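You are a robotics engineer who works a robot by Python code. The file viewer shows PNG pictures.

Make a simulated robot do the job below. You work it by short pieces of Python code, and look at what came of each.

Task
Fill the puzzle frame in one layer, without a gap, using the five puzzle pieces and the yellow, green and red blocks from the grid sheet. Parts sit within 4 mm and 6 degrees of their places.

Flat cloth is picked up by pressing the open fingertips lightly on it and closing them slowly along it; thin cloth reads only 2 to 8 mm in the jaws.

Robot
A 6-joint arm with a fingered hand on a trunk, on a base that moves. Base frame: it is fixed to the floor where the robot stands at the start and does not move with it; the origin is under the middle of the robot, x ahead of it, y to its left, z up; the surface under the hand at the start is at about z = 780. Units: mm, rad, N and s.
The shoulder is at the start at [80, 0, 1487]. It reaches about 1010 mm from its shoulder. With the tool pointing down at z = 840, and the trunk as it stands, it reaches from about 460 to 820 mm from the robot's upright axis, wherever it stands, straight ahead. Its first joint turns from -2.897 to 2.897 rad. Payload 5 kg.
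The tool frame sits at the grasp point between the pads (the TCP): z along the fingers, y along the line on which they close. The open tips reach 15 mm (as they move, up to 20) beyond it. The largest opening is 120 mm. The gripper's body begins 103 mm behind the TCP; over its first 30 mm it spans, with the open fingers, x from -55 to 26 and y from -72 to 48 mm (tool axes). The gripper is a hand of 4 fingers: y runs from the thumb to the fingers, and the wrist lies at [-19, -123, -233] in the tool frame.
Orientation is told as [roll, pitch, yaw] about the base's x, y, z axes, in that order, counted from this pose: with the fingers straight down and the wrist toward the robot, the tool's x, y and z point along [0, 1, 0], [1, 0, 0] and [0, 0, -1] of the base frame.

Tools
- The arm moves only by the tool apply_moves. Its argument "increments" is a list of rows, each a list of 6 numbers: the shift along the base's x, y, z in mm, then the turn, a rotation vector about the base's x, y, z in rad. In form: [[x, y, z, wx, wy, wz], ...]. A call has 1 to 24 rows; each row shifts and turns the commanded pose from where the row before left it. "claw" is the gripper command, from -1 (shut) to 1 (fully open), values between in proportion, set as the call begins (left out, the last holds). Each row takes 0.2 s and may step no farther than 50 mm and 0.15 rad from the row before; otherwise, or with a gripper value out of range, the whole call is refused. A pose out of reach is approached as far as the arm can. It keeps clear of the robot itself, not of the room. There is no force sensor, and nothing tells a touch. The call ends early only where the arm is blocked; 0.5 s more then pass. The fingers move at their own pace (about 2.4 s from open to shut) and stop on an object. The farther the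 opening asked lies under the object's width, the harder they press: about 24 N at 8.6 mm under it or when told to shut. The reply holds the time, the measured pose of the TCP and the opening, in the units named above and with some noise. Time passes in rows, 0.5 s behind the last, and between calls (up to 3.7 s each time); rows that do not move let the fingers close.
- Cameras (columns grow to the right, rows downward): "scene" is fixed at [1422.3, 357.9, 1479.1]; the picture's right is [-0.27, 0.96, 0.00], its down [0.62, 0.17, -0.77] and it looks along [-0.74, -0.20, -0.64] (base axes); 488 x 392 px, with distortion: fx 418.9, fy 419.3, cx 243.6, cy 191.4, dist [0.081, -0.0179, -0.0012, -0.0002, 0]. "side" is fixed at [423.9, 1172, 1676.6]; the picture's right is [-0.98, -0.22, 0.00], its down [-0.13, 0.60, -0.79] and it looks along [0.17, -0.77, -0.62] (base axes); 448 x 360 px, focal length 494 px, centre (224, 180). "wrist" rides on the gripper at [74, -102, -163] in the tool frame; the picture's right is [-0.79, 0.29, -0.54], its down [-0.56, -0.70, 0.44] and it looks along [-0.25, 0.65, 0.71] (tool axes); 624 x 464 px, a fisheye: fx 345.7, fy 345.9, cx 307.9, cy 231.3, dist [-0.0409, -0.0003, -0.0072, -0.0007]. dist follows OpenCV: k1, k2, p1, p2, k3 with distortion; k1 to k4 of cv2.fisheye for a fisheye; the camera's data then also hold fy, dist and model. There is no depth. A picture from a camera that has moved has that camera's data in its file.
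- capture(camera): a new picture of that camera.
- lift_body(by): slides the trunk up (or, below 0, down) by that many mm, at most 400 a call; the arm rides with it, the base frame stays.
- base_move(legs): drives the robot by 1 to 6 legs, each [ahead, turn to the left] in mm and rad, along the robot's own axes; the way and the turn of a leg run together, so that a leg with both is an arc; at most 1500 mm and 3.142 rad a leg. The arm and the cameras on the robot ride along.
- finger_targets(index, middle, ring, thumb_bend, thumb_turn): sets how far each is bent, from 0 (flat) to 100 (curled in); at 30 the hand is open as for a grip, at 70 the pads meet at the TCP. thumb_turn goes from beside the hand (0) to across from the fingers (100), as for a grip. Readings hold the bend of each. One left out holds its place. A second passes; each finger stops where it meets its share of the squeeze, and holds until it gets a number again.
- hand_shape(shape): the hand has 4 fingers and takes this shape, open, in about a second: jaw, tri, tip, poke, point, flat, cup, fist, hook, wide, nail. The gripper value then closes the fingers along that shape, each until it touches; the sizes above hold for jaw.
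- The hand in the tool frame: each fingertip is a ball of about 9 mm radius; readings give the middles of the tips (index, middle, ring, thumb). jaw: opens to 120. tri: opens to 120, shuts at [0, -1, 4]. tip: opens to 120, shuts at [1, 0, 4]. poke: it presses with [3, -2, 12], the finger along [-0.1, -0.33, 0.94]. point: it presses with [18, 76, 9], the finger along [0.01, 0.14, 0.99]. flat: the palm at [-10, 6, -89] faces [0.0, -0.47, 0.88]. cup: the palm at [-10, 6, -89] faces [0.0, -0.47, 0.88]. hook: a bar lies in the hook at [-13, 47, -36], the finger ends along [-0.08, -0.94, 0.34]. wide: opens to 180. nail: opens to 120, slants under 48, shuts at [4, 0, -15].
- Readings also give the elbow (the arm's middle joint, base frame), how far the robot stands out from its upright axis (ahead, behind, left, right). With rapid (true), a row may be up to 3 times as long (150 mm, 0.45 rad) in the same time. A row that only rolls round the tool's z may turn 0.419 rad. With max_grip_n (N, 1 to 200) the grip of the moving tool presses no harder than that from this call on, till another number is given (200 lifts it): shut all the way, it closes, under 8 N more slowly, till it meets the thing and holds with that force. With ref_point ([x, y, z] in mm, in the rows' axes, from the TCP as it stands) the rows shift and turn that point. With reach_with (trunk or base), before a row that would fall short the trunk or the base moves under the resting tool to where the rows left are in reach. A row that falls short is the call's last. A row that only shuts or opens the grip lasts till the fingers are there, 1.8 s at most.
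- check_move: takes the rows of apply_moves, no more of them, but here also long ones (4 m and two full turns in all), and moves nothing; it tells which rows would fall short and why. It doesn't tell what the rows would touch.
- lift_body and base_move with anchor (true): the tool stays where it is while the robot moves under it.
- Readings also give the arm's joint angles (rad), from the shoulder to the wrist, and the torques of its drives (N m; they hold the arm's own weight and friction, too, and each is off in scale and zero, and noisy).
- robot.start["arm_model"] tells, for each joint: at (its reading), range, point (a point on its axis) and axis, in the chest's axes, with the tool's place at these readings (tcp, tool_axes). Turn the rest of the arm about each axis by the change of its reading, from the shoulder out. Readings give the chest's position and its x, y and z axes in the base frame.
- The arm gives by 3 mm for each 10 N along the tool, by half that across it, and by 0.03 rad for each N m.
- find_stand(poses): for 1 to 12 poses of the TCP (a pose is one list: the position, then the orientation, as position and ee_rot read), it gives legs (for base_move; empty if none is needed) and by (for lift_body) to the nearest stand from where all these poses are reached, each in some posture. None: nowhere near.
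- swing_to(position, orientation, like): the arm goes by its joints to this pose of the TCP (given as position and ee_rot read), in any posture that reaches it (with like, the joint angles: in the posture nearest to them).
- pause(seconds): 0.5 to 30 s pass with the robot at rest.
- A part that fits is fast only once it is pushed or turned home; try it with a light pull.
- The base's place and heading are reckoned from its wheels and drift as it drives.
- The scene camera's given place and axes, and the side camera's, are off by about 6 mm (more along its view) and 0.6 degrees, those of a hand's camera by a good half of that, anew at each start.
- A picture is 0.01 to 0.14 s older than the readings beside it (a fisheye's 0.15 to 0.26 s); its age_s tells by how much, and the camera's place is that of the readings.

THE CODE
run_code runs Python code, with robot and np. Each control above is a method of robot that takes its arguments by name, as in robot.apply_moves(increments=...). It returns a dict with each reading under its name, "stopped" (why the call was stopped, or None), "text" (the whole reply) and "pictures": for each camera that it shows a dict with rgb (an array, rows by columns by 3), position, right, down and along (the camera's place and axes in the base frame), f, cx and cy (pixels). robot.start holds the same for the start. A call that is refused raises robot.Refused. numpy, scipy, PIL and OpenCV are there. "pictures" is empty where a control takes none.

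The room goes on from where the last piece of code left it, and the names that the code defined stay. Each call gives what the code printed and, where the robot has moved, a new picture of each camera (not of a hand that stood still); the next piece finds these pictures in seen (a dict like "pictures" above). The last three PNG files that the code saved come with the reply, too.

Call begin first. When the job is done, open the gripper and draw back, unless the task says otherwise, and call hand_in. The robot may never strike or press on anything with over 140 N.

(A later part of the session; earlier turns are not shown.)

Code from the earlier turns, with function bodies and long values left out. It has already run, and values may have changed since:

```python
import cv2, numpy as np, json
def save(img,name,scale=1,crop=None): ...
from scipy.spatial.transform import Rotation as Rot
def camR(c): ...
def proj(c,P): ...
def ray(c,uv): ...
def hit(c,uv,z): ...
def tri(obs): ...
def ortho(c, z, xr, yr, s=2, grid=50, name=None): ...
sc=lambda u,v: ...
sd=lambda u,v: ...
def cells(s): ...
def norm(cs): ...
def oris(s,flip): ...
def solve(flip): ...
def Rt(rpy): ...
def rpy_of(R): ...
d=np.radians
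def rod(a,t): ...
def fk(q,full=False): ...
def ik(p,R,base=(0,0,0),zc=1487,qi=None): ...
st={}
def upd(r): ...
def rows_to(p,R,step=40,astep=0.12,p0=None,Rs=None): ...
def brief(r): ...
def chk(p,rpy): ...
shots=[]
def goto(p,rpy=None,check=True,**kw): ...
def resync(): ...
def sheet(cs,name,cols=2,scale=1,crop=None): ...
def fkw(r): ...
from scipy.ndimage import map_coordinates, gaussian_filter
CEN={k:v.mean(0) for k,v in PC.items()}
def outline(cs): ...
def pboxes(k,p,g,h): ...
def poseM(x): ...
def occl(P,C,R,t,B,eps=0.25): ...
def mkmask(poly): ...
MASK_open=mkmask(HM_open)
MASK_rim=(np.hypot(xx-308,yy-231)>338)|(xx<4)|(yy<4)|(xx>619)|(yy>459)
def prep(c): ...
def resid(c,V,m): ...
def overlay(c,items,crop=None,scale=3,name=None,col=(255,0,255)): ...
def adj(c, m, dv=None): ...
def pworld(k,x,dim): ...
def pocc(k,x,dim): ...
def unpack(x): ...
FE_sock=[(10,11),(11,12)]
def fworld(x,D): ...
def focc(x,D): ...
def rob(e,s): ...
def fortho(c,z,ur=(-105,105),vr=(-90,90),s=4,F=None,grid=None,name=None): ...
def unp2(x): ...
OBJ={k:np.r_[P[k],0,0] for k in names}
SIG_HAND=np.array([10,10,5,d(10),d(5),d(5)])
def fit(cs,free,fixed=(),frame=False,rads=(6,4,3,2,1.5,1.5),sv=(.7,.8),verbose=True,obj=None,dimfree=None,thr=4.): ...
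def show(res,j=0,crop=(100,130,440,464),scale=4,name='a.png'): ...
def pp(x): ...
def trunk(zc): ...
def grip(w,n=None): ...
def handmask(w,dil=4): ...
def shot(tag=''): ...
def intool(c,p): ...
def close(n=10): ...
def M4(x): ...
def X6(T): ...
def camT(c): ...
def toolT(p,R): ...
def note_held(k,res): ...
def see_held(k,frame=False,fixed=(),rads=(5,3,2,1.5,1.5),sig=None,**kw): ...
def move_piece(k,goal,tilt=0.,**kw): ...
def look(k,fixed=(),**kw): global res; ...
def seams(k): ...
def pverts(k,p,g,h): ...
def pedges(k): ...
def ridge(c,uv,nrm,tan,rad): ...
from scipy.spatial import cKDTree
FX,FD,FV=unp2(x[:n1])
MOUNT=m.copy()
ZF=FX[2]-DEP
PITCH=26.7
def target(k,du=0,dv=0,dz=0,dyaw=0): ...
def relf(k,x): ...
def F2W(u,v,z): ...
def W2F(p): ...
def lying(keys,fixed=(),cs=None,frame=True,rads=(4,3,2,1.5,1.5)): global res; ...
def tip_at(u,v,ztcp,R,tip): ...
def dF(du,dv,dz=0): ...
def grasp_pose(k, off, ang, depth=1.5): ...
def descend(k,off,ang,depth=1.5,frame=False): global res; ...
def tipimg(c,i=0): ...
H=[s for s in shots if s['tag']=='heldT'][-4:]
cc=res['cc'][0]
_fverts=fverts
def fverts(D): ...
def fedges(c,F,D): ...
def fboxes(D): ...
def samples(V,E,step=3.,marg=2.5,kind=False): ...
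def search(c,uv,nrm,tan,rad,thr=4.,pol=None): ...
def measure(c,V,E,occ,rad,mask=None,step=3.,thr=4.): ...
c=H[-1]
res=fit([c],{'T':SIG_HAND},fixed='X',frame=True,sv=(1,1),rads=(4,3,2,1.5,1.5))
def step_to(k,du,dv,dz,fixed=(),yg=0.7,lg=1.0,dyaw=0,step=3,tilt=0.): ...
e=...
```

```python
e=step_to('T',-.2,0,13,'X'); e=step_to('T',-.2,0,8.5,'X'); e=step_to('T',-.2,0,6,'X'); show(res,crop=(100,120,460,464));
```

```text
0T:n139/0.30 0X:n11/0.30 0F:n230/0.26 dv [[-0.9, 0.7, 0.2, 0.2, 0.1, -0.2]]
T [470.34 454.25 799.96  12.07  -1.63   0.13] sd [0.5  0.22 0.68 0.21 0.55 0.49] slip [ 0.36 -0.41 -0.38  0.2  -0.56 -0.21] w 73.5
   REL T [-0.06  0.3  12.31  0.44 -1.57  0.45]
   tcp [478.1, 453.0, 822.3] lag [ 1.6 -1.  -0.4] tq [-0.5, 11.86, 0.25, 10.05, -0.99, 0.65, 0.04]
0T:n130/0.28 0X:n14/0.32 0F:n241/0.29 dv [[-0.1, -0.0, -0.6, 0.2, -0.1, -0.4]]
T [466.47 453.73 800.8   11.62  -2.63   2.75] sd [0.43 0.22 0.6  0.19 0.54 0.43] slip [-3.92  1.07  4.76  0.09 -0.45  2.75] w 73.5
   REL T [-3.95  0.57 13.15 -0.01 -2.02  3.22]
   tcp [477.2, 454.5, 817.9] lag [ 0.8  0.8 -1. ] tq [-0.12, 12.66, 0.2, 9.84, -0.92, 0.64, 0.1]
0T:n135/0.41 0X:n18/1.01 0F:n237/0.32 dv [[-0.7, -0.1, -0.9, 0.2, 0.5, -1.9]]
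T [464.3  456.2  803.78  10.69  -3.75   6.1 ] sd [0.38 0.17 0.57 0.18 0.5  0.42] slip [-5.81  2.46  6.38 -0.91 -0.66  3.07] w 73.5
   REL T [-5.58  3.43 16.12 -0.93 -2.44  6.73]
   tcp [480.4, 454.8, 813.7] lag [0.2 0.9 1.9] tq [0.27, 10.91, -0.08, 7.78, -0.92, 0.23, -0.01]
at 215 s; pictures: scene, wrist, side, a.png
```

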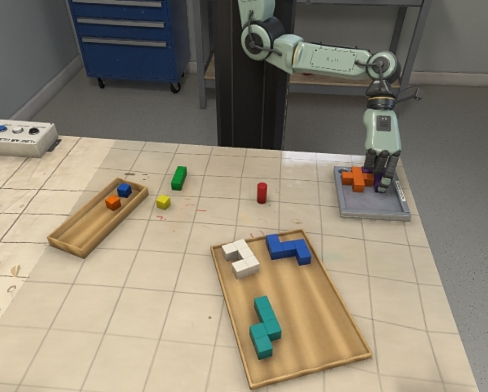

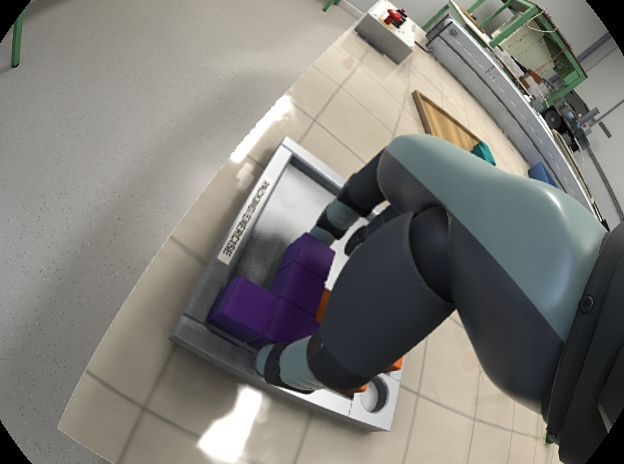

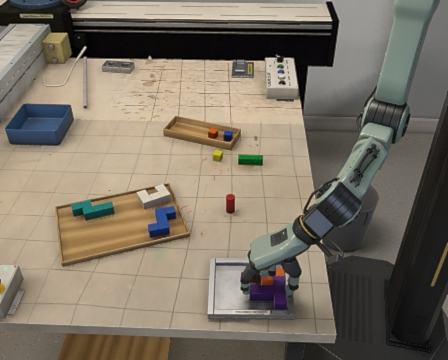

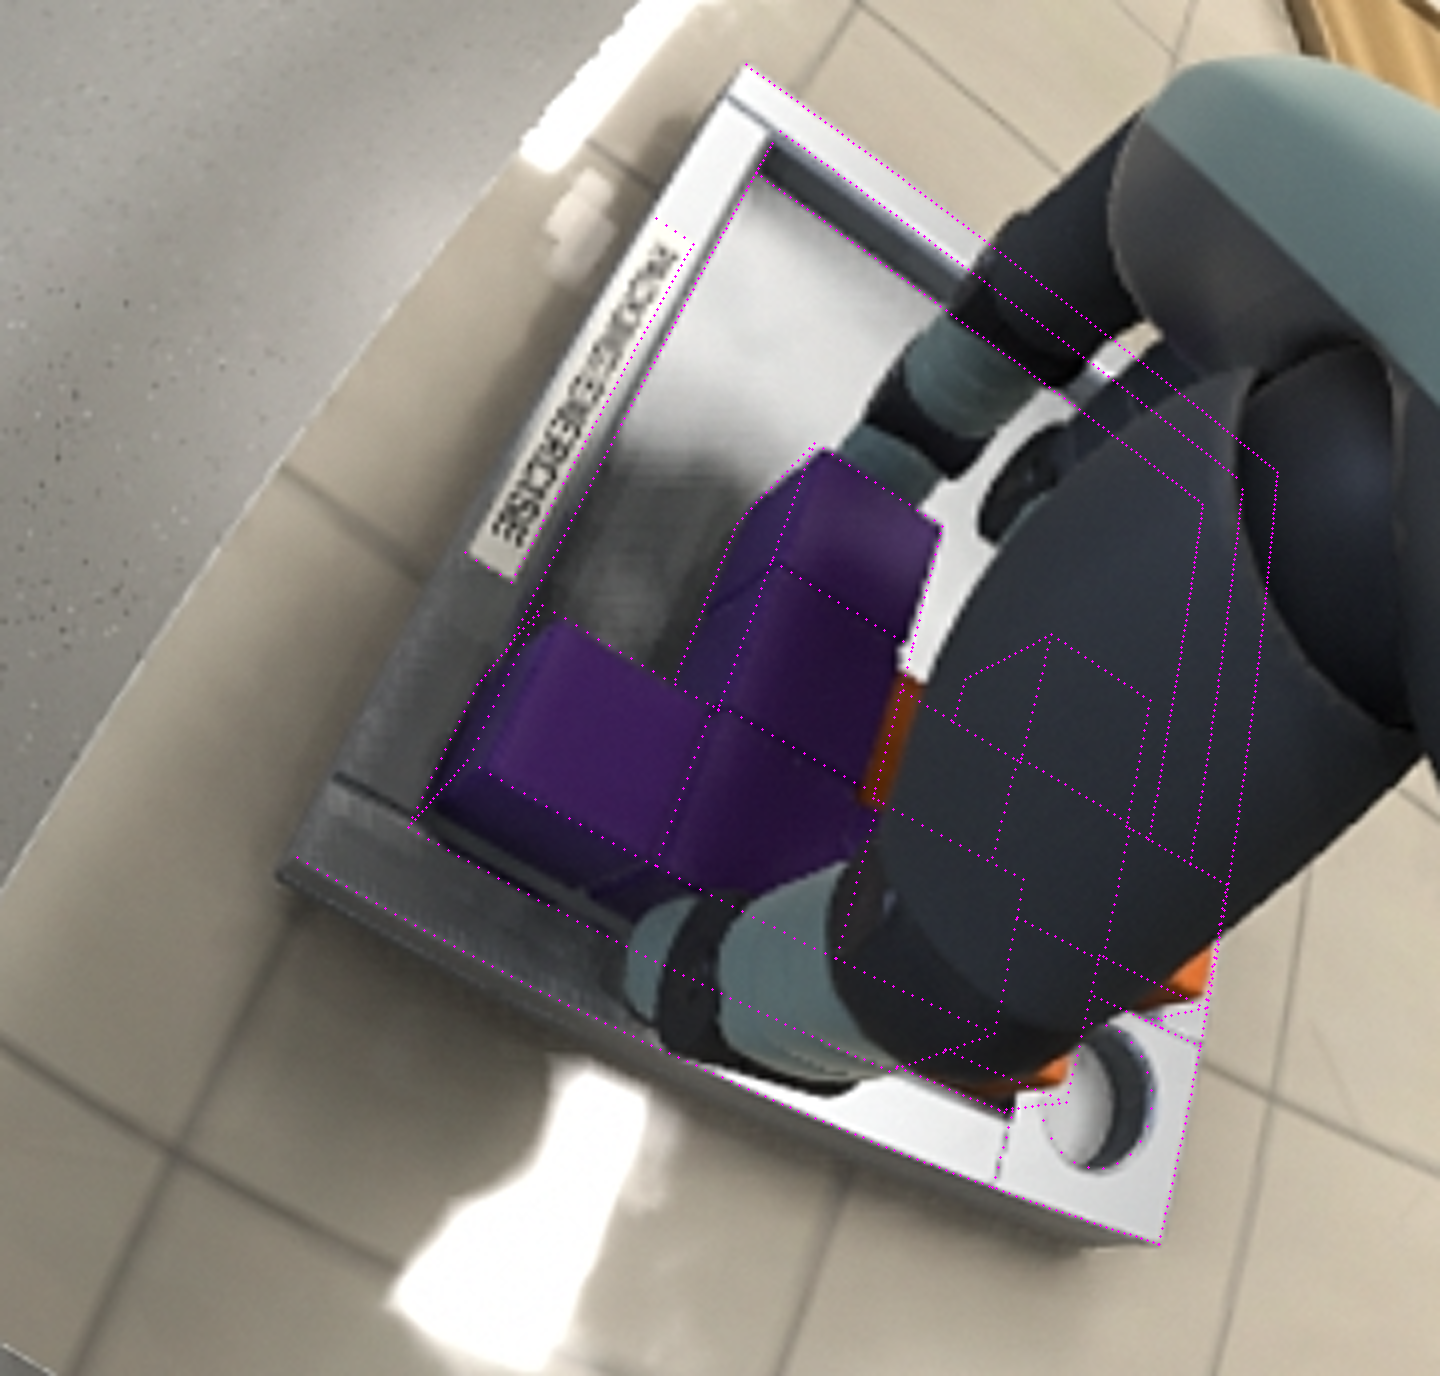

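```python
H=[s for s in shots if s['tag']=='heldT']
def held_from(k,cs):
    Ts=[]
    for c in cs:
        o={k:X6(camT(adj(c,MOUNT))@HELD0[k])}
        r_=fit([c],{k:SIG_HAND},obj=o,sv=(.01,.01),rads=(4,3,2,1.5,1.5),verbose=False); Ts.append(np.linalg.inv(camT(r_['cc'][0]))@M4(r_['o'][k]))
        print(pp(X6(np.linalg.inv(HELD0[k])@Ts[-1])))
    T=np.eye(4); T[:3,3]=np.mean([t[:3,3] for t in Ts],0); T[:3,:3]=Rot.from_matrix([t[:3,:3] for t in Ts]).mean().as_matrix(); return T
HELD0={'T':np.linalg.inv(camT(adj(H[-4],MOUNT)))@M4(target('T',-.3,-.5,20.4))}
HELD0['T']=held_from('T',H[-8:-3])
SIG_TIGHT=np.array([1.,1.,.25,d(1),d(.4),d(.25)])
for c in H[-4:]:
    OBJ['T']=X6(camT(adj(c,MOUNT))@HELD0['T'])
    res=fit([c],{'T':SIG_TIGHT},frame=True,sv=(1,1),rads=(3,2,1.5,1.5)); print(relf('T',res['o']['T']),c['tp'])
OBJ['T']=res['o']['T']; show(res,crop=(100,120,460,464));
```

```text
[-0.29 -1.44  0.85  0.52 -0.99  0.43]
[-0.58 -0.57  1.24 -0.24 -0.6   0.84]
[-0.58 -0.64  1.24 -0.19 -0.63  0.82]
[-0.4  -1.02  1.05  0.15 -0.99  0.58]
[-0.6  -0.94  1.31  0.17 -0.88  0.74]
0T:n145/0.33 0F:n273/0.28 dv [[0.4, 1.0, -1.2, 0.4, 0.3, -0.0]]
[-0.83  -0.212 21.401  0.262 -0.878  0.776] [475.9 453.1 829.2]
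0T:n144/0.30 0F:n230/0.26 dv [[-0.9, 0.7, 0.2, 0.2, 0.1, -0.2]]
[-0.07   0.349 12.224  0.448 -1.086  0.552] [478.1 453.  822.3]
0T:n134/0.31 0F:n242/0.29 dv [[-0.1, -0.0, -0.7, 0.3, -0.1, -0.4]]
[-0.697 -0.304  9.151  0.054 -1.087  0.666] [477.2 454.5 817.9]
0T:n141/0.35 0F:n256/0.33 dv [[-0.7, -0.1, -0.8, 0.4, 0.5, -1.9]]
[ 2.82   0.008  5.583  0.013 -0.694  0.983] [480.4 454.8 813.7]
at 215 s; pictures: a.png
```

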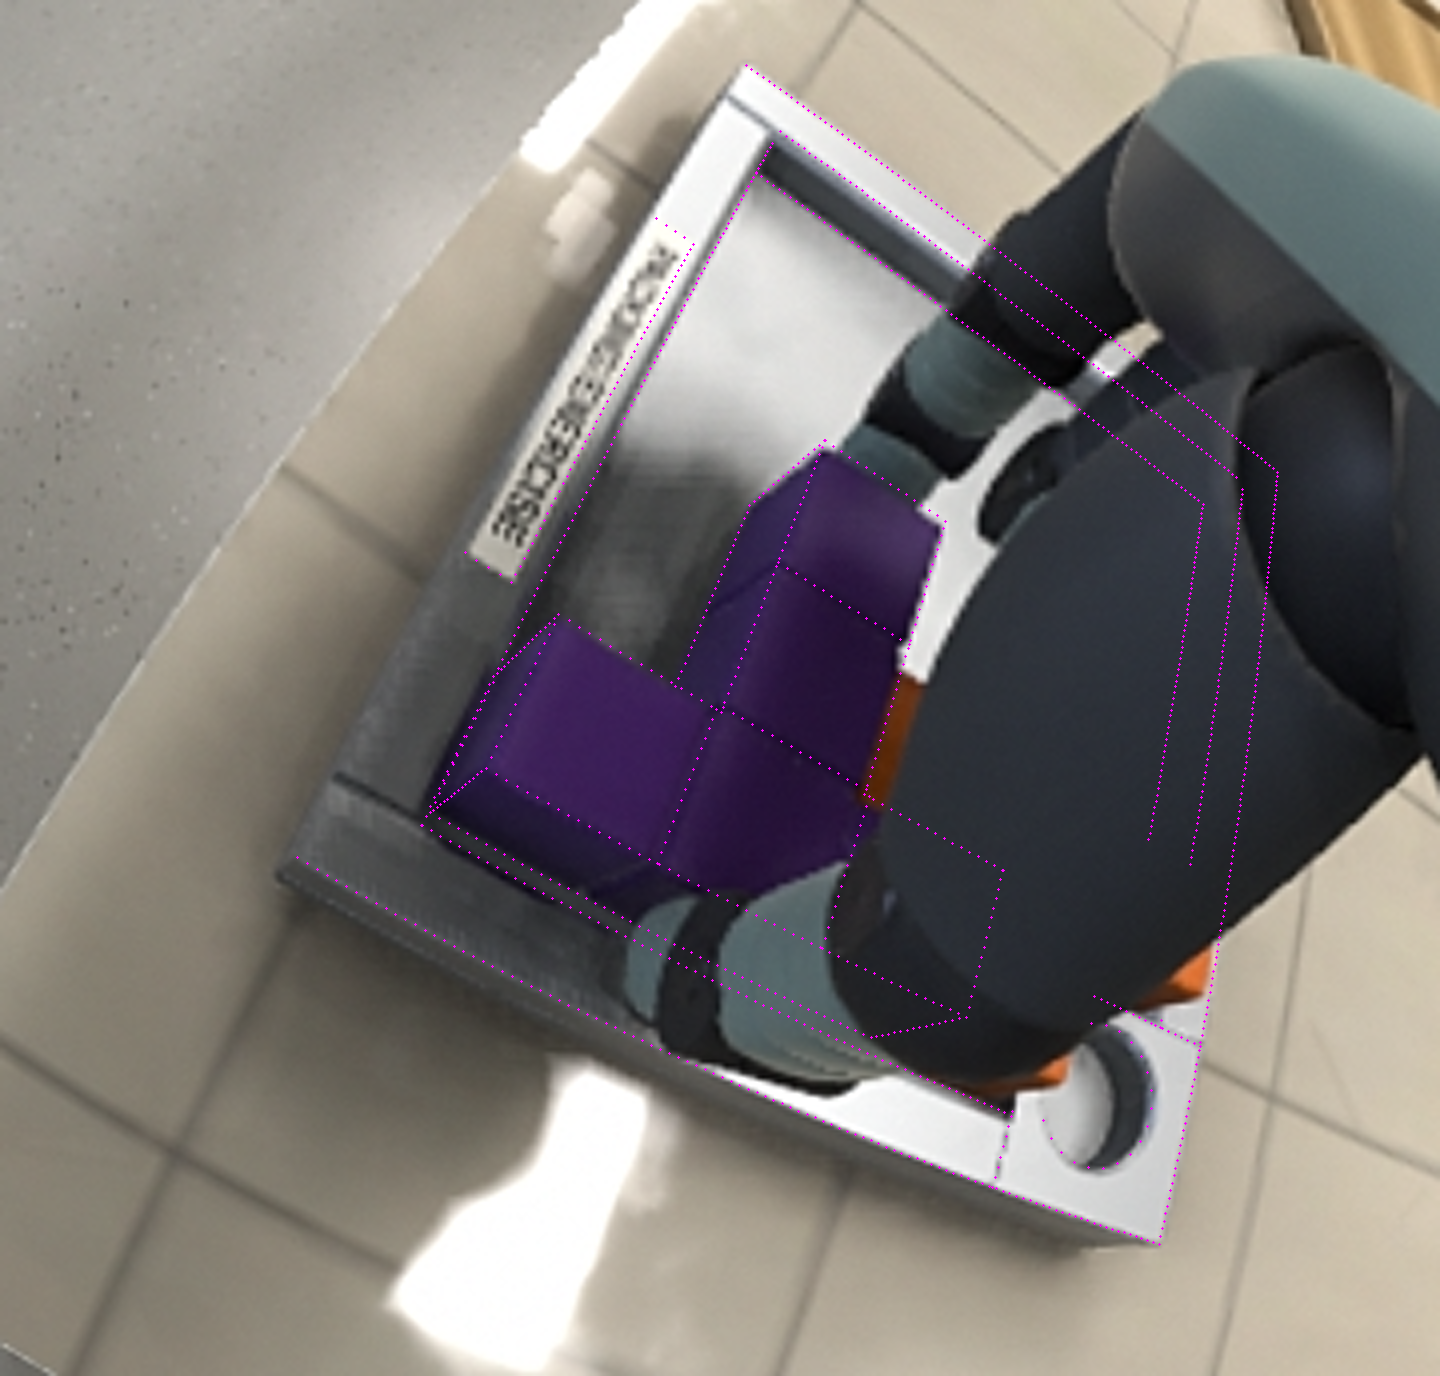

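```python
def look(k,fixed=(),rads=(3,2,1.5,1.5),sig=None):
    global res
    c=shot('held'+k); pr=X6(camT(adj(c,MOUNT))@HELD0[k]); OBJ[k]=pr
    res=fit([c],{k:SIG_TIGHT if sig is None else sig},fixed=fixed,frame=True,sv=(1,1),rads=rads); OBJ[k]=res['o'][k]
    T=np.linalg.inv(HELD0[k])@np.linalg.inv(camT(res['cc'][0]))@M4(OBJ[k])
    e=relf(k,OBJ[k]); print('   REL',k,e.round(2),'in-hand',pp(X6(T)),'w',c['rd']['width']); return e
def step_to(k,du,dv,dz,fixed=(),yg=0.7,lg=1.0,dyaw=0,step=3,tilt=0.,lim=3.5):
    e=relf(k,OBJ[k]); g=target(k,e[0]+np.clip(lg*(du-e[0]),-lim,lim),e[1]+np.clip(lg*(dv-e[1]),-lim,lim),dz); g[3]=OBJ[k][3]-d(np.clip(e[3]-dyaw,-3,3))*yg
    move_piece(k,g,step=step,quiet=True,tilt=tilt); e=look(k,fixed); r=st['r']
    print('   tcp',r['position'],'lag',(st['p']-st['cp']).round(1),'tq',r['joint torques']); return e
goto(st['cp']+[0,0,2.5],step=2); look('T'); e=step_to('T',-.3,0,relf('T',OBJ['T'])[2],step=1.5)
```

```text
pos [480.5, 455.0, 813.9] rot [0.002, 0.008, 0.183] w 73.5 q [-1.283, 0.129, 0.0, 1.529, -0.572, -1.368, 1.134] zc 1455.7 stop None
0T:n139/0.31 0F:n246/0.30 dv [[0.3, -0.8, -0.1, -0.4, 0.4, -0.3]]
   REL T [ 3.41 -0.07  4.95 -0.03 -0.69  0.81] in-hand [-0.24 -0.29  0.07  0.41  0.12 -0.04] w 73.4
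0T:n132/0.32 0F:n241/0.28 dv [[0.2, -0.3, -0.2, -0.1, -0.0, 0.2]]
   REL T [ 0.17 -0.04  5.23 -0.27 -0.86  0.68] in-hand [-0.33  0.    0.19  0.16  0.07  0.01] w 73.3
   tcp [476.9, 454.4, 814.1] lag [ 0.2  1.2 -0.2] tq [-0.12, 12.54, 0.36, 9.22, -0.83, 0.65, 0.09]
at 218 s; pictures: scene, wrist, side
```

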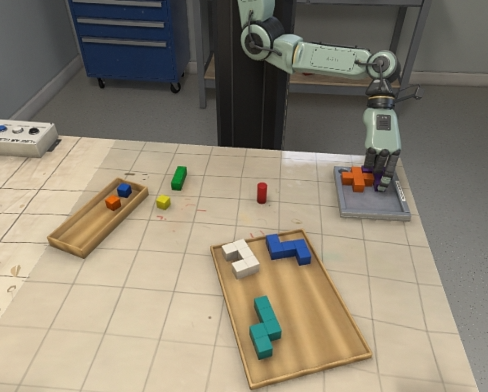

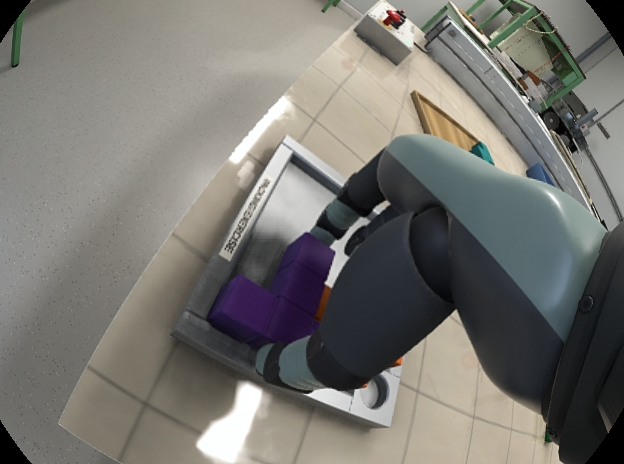

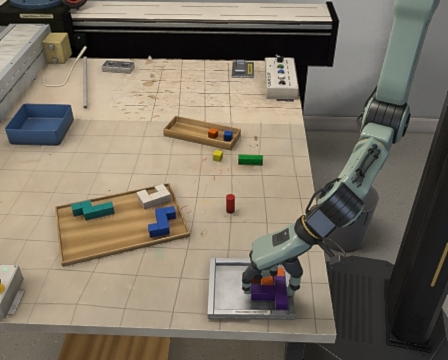

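```python
def survey(keys,views=(([570,400,885],50),([595,462,885],95))):
    cs=[]
    for p,y in views:
        goto(p,[0,0,d(y)],quiet=True); cs.append(shot('look'))
    lying(keys,cs=cs); sheet([fortho(c,13.7,s=4) for c in res['cc']],'a.png')
def settled(k):
    OBJ[k][2]=ZF; OBJ[k][4:]=0
if abs(e[0])<1.2 and abs(e[1])<1.2:
    grip(96); settled('T'); goto(st['cp']+[0,0,20],step=5); goto(st['cp']+[0,0,40],step=20); survey('TX')
```

```text
w 96.9 [-0.1, 57.0, 5.4] [0.1, -58.4, 4.0] None
pos [477.9, 454.1, 834.4] rot [-0.001, 0.002, 0.184] w 96.9 q [-1.292, 0.12, 0.0, 1.593, -0.574, -1.419, 1.112] zc 1456.5 stop None
pos [476.9, 454.2, 874.3] rot [-0.001, 0.002, 0.184] w 96.9 q [-1.293, 0.129, 0.0, 1.702, -0.569, -1.518, 1.047] zc 1456.5 stop None
0T:n163/0.38 0X:n152/0.51 0F:n501/0.20 1T:n198/0.32 1X:n148/0.48 1F:n449/0.33 dv [[0.6, -1.1, -0.8, -0.8, 0.7, -0.6], [0.1, 0.1, 0.1, 0.1, -0.8, -0.1]]
   LIES T [ 1.26  0.27 -0.49 -1.03 -0.06  0.03]
   LIES X [ 2.22 -0.18 -0.07 -0.9  -0.03  0.04]
at 227 s; pictures: scene, wrist, side, a.png
```

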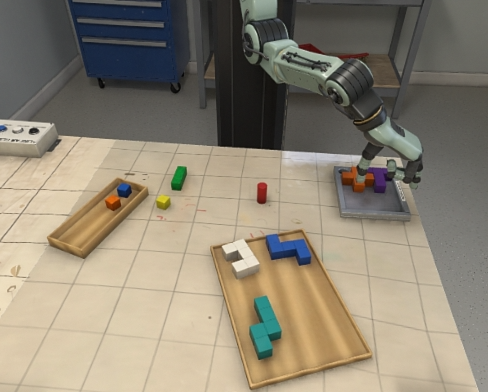

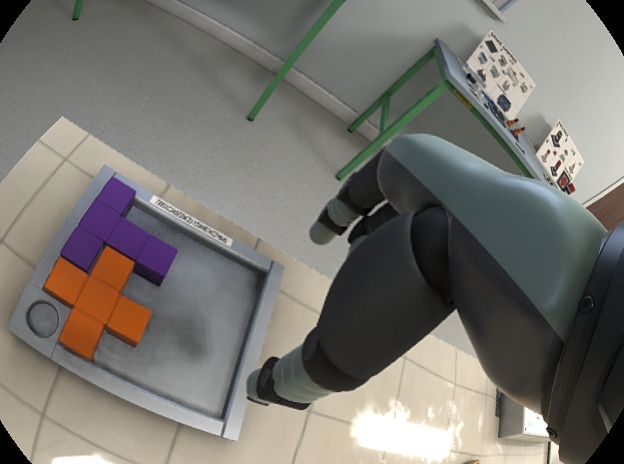

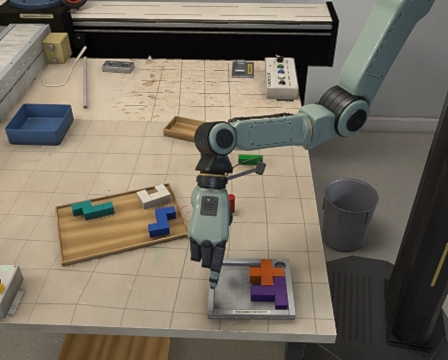

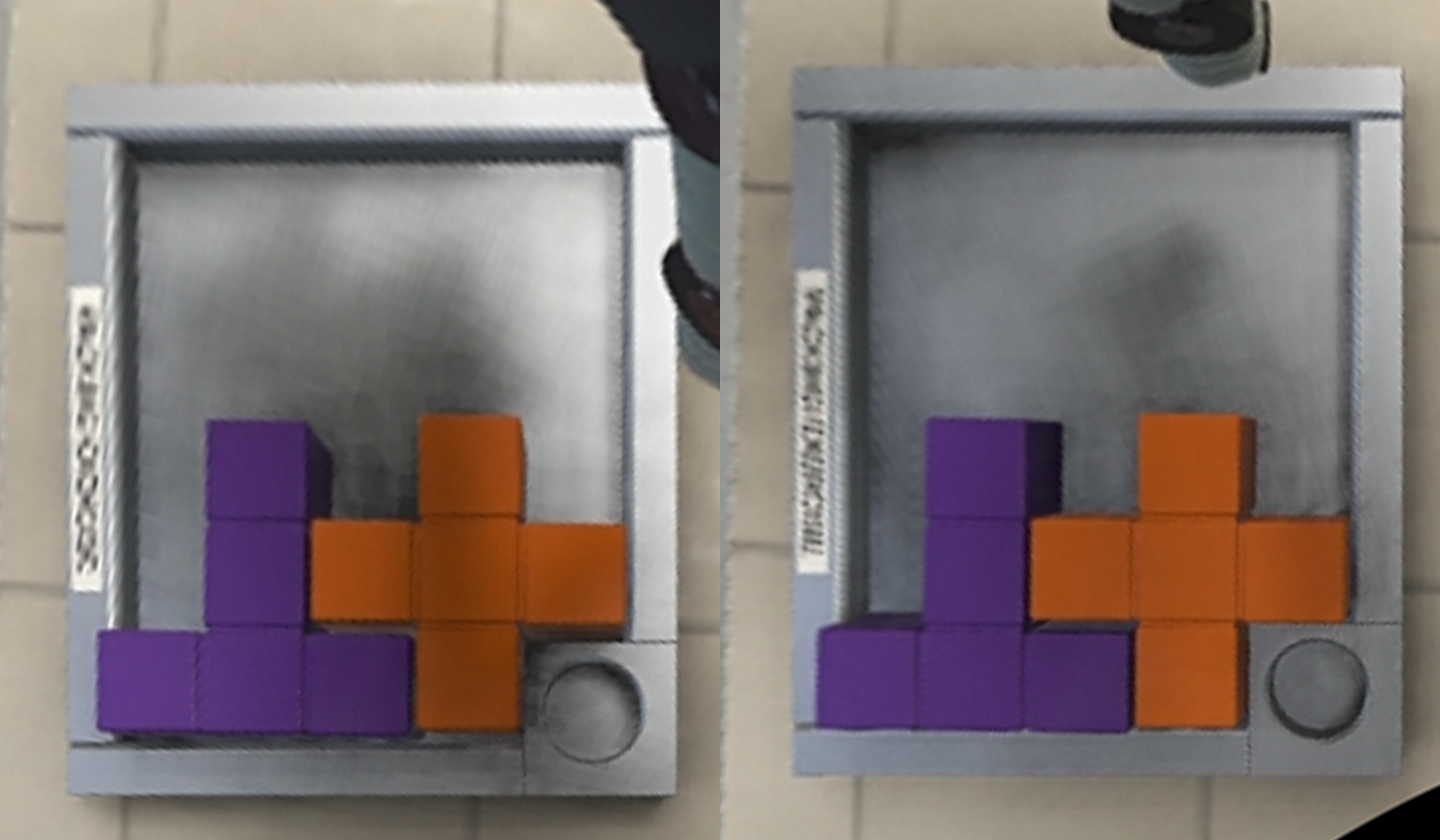

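```python
r=grip(112); tipI=np.array(r['fingertips'][0])
def tipF(): return W2F(st['p']+st['R']@st['r']['fingertips'][0])
def push(k,face,ang,axis,goal,others='',z=810,over=1.2,back=7):
    # index finger pushes along -(hand y); face: (u,v) of the face when the piece is at its nominal place
    R=Rt([0,0,FX[3]+d(ang)]); n=np.array([np.cos(d(ang)),np.sin(d(ang))]); face=np.array(face,float); sg=np.sign(n[axis])
    tip=np.array(st['r']['fingertips'][0]); cur=relf(k,OBJ[k])[axis]*sg
    s=face+n*(9.8+cur+back)
    goto(tip_at(*s,850,R,tip),R,quiet=True); goto(tip_at(*s,z,R,tip),step=10,quiet=True)
    err=tipF()-s; ez=st['p'][2]-z; print('tip err',err,ez)
    for o in (cur-0.5,goal*sg,goal*sg-over/2,goal*sg-over):
        if o>cur: continue
        s=face+n*(9.8+o)-err*.7; goto(tip_at(*s,z-ez*.7,R,tip),step=1.5,quiet=True); lying(k,fixed=others); print('   tip',tipF()-face,st['r']['joint torques'])
        if relf(k,OBJ[k])[axis]*sg<goal*sg+.2: break
    goto(st['cp']+dF(*(n*5)),step=3,quiet=True); goto(st['cp']+[0,0,42],step=12,quiet=True)
push('T',(-0.81,PITCH),0,0,-0.6)
push('X',(-0.81,-PITCH),0,0,-0.4)
survey('TX')
```

```text
w 111.6 [0.2, 62.9, 4.2] [0.5, -65.6, 3.7] None
tip err [ 1.57 -2.49] -0.8999999999999773
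0T:n131/0.32 0F:n221/0.34 dv [[-0.1, -0.1, -0.1, -0.4, 0.1, 0.2]]
   LIES T [-0.25 -0.48  0.06  0.66 -0.    0.01]
   tip [11.648  2.662] [0.39, 12.38, -0.4, 9.75, -0.93, 0.52, 0.06]
0T:n130/0.33 0F:n219/0.30 dv [[-0.4, -0.4, -0.8, -0.2, 0.2, -0.1]]
   LIES T [-0.28 -0.47  0.11  0.74 -0.01 -0.  ]
   tip [9.424 1.282] [-0.25, 11.34, 0.02, 9.33, -0.85, 0.61, 0.08]
0T:n125/0.31 0F:n221/0.30 dv [[0.2, -0.7, 0.7, 0.3, -0.8, -0.4]]
   LIES T [-0.17 -0.45  0.09  0.72 -0.01 -0.  ]
   tip [8.448 1.994] [0.16, 11.37, 0.14, 9.62, -0.9, 0.5, 0.06]
0T:n128/0.31 0F:n221/0.31 dv [[0.1, -0.7, 0.7, 0.4, -0.9, -0.4]]
   LIES T [-0.15 -0.51  0.09  0.78 -0.   -0.  ]
   tip [8.448 1.994] [-0.56, 11.99, 0.28, 9.75, -0.85, 0.58, 0.05]
tip err [-0.195  0.16 ] -1.8999999999999773
0X:n103/0.46 0F:n315/0.33 dv [[0.3, 1.0, 0.4, 0.2, -0.1, 0.0]]
   LIES X [ 2.53 -0.69 -0.08 -0.46 -0.02  0.  ]
   tip [11.986  0.147] [-0.14, 9.97, -0.1, 9.36, -0.8, 0.72, 0.08]
0X:n109/0.43 0F:n312/0.27 dv [[-1.3, 0.5, 0.4, -0.1, 0.4, -0.3]]
   LIES X [ 1.16 -0.65 -0.15 -0.39 -0.01  0.01]
   tip [ 9.298 -0.015] [-0.87, 9.93, 0.15, 9.52, -0.86, 0.66, 0.01]
0X:n107/0.44 0F:n312/0.27 dv [[-0.5, 0.7, -0.0, 0.1, 0.4, -0.3]]
   LIES X [ 0.22 -0.53 -0.15 -0.5  -0.02  0.  ]
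   tip [8.814 1.106] [-0.19, 9.41, 0.37, 9.52, -0.84, 0.59, 0.06]
0X:n106/0.45 0F:n316/0.27 dv [[-0.5, 0.7, 0.0, 0.1, 0.4, -0.4]]
   LIES X [ 0.22 -0.56 -0.14 -0.44 -0.02  0.  ]
   tip [8.814 1.106] [-0.6, 10.05, -0.27, 9.92, -0.78, 0.62, 0.03]
0T:n159/0.37 0X:n132/0.40 0F:n477/0.16 1T:n194/0.33 1X:n151/0.41 1F:n442/0.31 dv [[-0.2, -0.2, 1.1, -0.0, 0.3, 0.2], [-0.8, 0.4, -0.3, -0.2, -0.3, -0.2]]
   LIES T [-0.37  0.26 -0.49 -0.22 -0.07  0.03]
   LIES X [ 0.08 -0.05 -0.16 -0.86 -0.03  0.02]
at 254 s; pictures: scene, wrist, side, a.png
```

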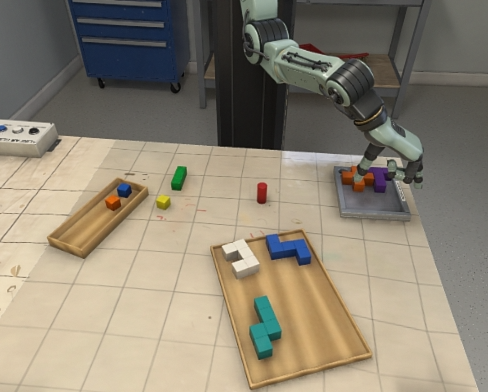

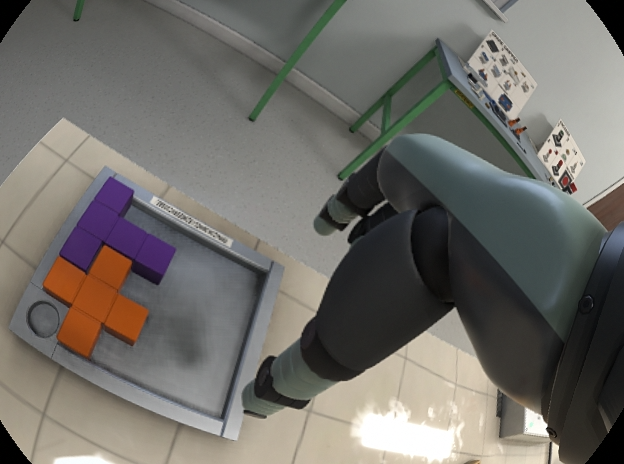

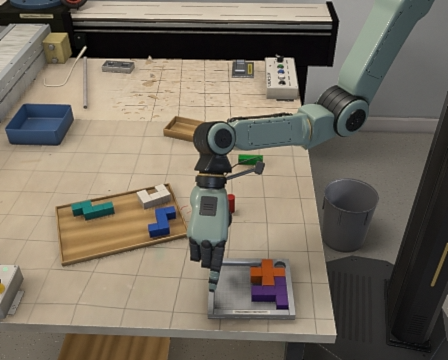

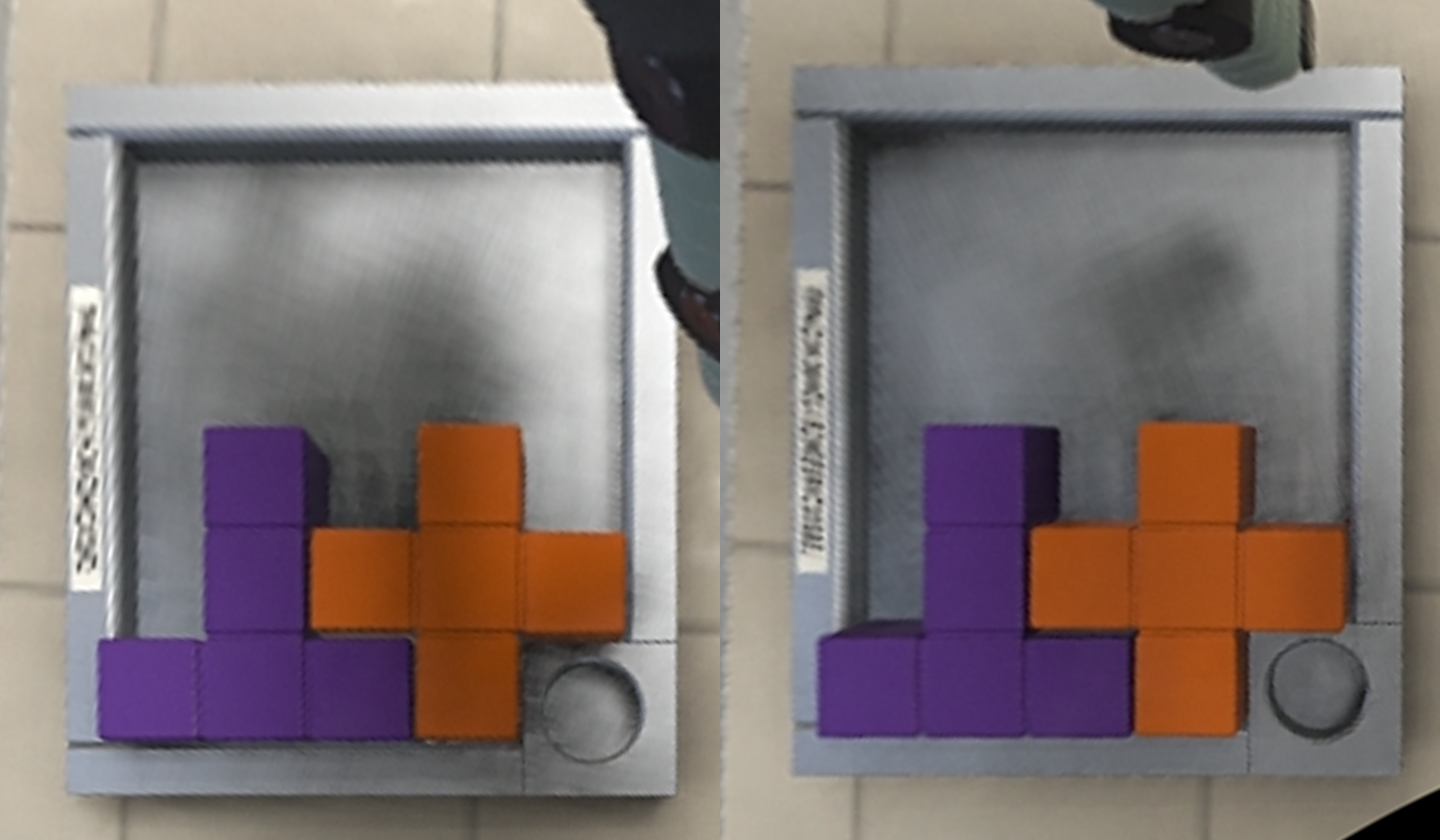

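```python
goto([780,280,920],[0,0,d(30)]); trunk(1290); grip(92)
offN=(np.array([-0.5,2.])-CEN['N'])*PITCH+[0,-2]; print(offN)
p,rpy=grasp_pose('N',offN,0); goto(p+[0,0,50],rpy); lying('N',frame=False,rads=(8,6,4,3,2,1.5))
descend('N',offN,0,depth=2); show(res);
```

```text
pos [780.7, 281.6, 922.0] rot [-0.001, 0.003, 0.523] w 108.8 q [-0.431, 0.293, 0.0, 1.616, 0.059, -1.271, -0.091] zc 1456.8 stop None
trunk [162.6, -0.4, 1290.8] None [0.7 1.6 1.8]
w 93.6 [-0.1, 55.1, 4.7] [1.0, -56.2, 4.3] None
[-16.02   8.68]
pos [970.1, 272.6, 856.1] rot [0.001, -0.003, 0.58] w 93.6 q [-0.291, 0.819, 0.0, 1.005, 0.185, -1.201, -0.3] zc 1290.9 stop None
0N:n219/0.29 dv [[0.0, 0.0, 0.0, 0.0, -0.0, 0.0]]
   LIES N [984.85 273.51 784.12  33.24  -0.01   0.06]
bias [ 0.727 -2.184 -1.448]
pos [966.7, 272.3, 827.4] rot [0.001, -0.003, 0.58] w 93.6 q [-0.29, 0.801, 0.0, 0.953, 0.192, -1.133, -0.316] zc 1290.9 stop None
0N:n178/0.32 dv [[-0.0, -0.0, -0.0, -0.0, -0.0, -0.0]]
   LIES N [986.24 274.9  784.28  33.31   0.01   0.04]
pos [967.9, 274.9, 807.4] rot [0.001, -0.003, 0.58] w 93.6 q [-0.293, 0.805, 0.0, 0.888, 0.195, -1.072, -0.326] zc 1290.9 stop None
0N:n128/0.27 dv [[-0.0, 0.0, -0.0, -0.0, 0.0, 0.0]]
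   LIES N [986.02 274.35 784.43  33.33   0.01   0.02]
pinch centre in tool [-1.772 -1.319  0.346] yaw err 0.10309555047535925
at 268 s; pictures: scene, wrist, side, a.png
```

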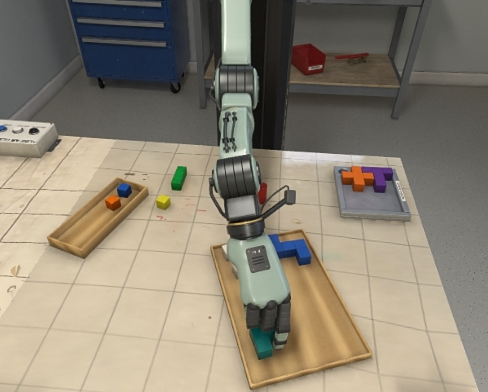

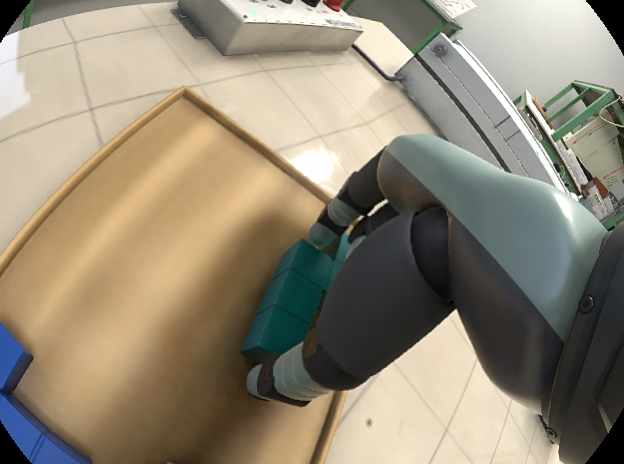

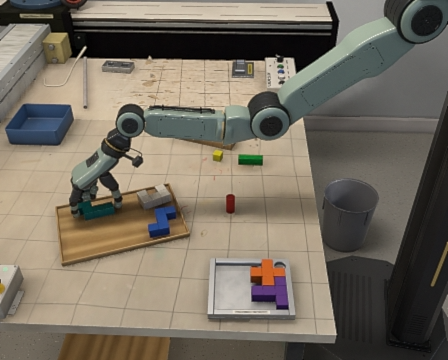

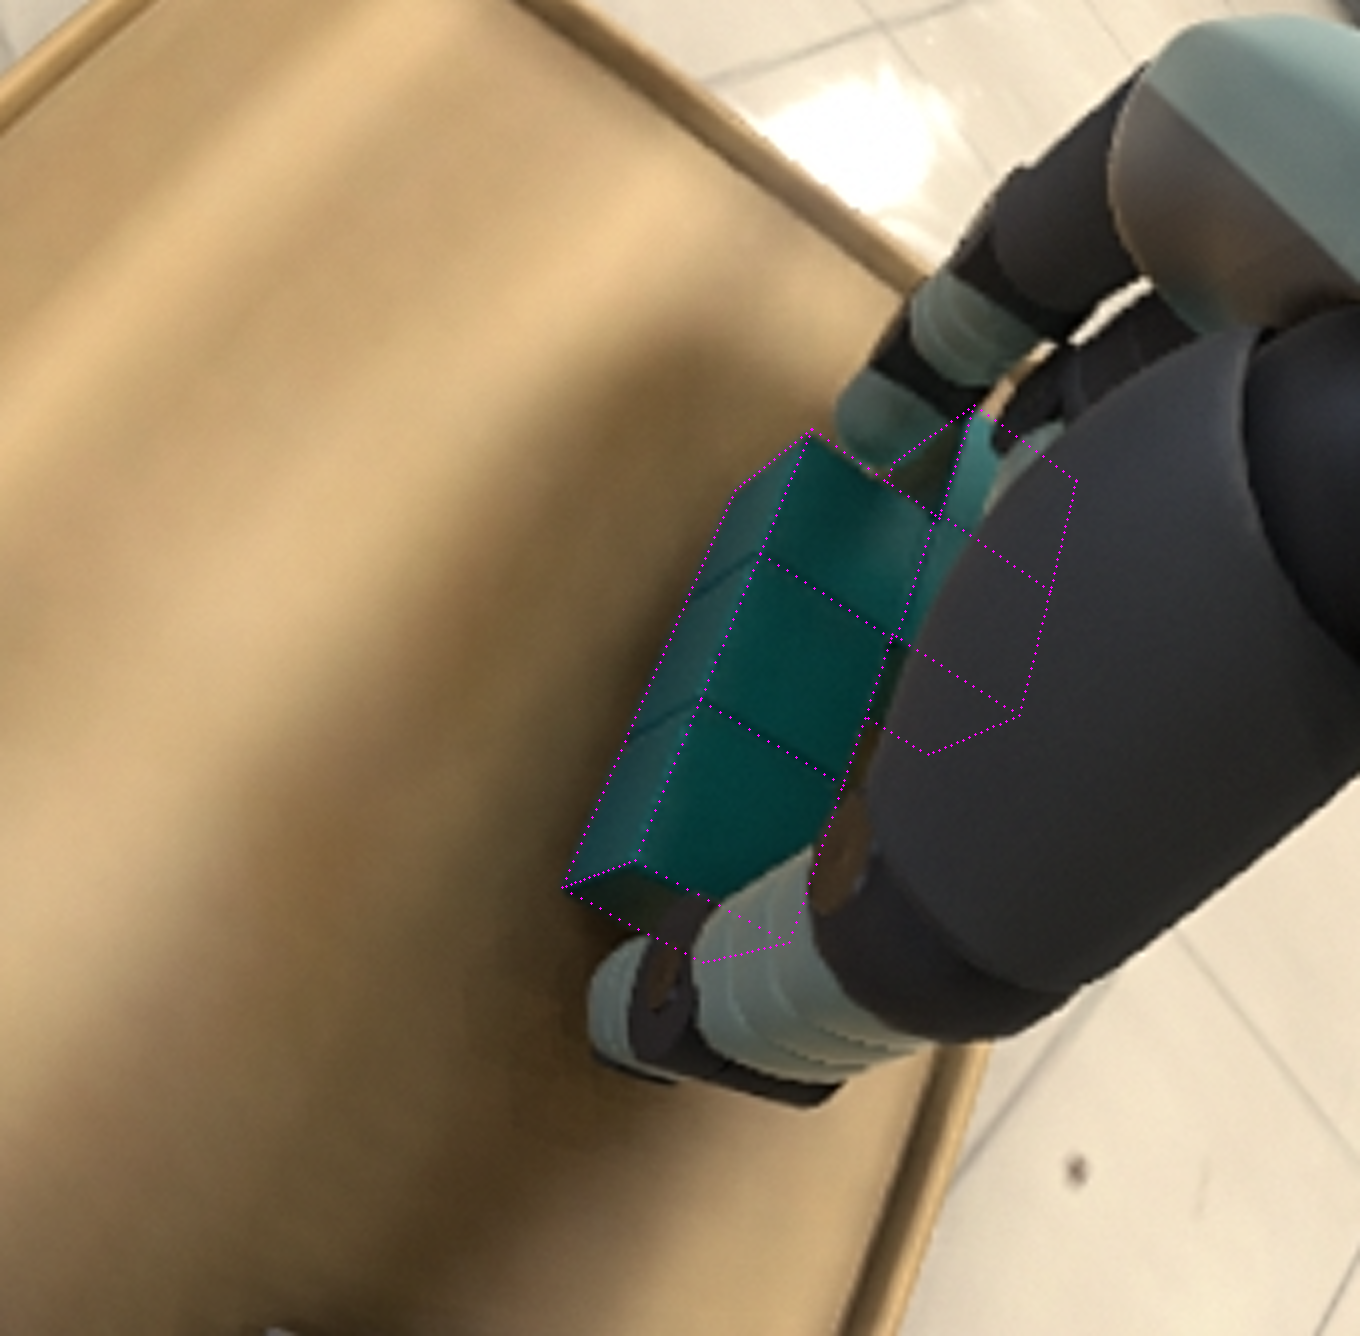

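```python
goto(st['cp']+st['R']@[-1.2,-1,0],step=2)
close(14); res=see_held('N')
goto(st['cp']+[0,0,10],step=3); res=see_held('N'); robot.pause(seconds=2); res=see_held('N'); show(res);
```

```text
pos [968.3, 273.2, 806.3] rot [0.001, -0.003, 0.58] w 93.6 q [-0.291, 0.803, 0.0, 0.892, 0.197, -1.073, -0.328] zc 1290.9 stop None
w 72.8 [0.5, 43.8, 5.1] [0.0, -47.4, 3.6] None
0N:n136/0.24 dv [[0.0, -0.0, -0.0, -0.0, 0.0, -0.0]]
N [984.92 274.42 787.17  32.99  -0.46   1.24] sd [0.8  0.27 0.81 0.25 0.54 0.62] slip [-0.63  1.82  2.23 -0.35  0.12  1.39] w 72.8
pos [967.1, 272.8, 817.8] rot [0.001, -0.003, 0.58] w 72.8 q [-0.291, 0.803, 0.0, 0.922, 0.194, -1.103, -0.321] zc 1290.9 stop None
0N:n138/0.32 dv [[0.0, -0.0, 0.0, -0.0, -0.0, 0.0]]
N [984.02 275.61 796.03  32.9   -0.16   1.6 ] sd [0.79 0.26 0.83 0.23 0.5  0.58] slip [ 0.03  0.08 -0.3  -0.12  0.51 -0.  ] w 72.8
0N:n139/0.31 dv [[0.0, -0.0, -0.0, 0.0, -0.0, -0.0]]
N [983.96 275.61 796.13  32.89  -0.19   1.63] sd [0.84 0.27 0.87 0.24 0.52 0.6 ] slip [-0.06  0.04  0.08 -0.01 -0.01  0.05] w 72.8
at 277 s; pictures: scene, wrist, side, a.png
```

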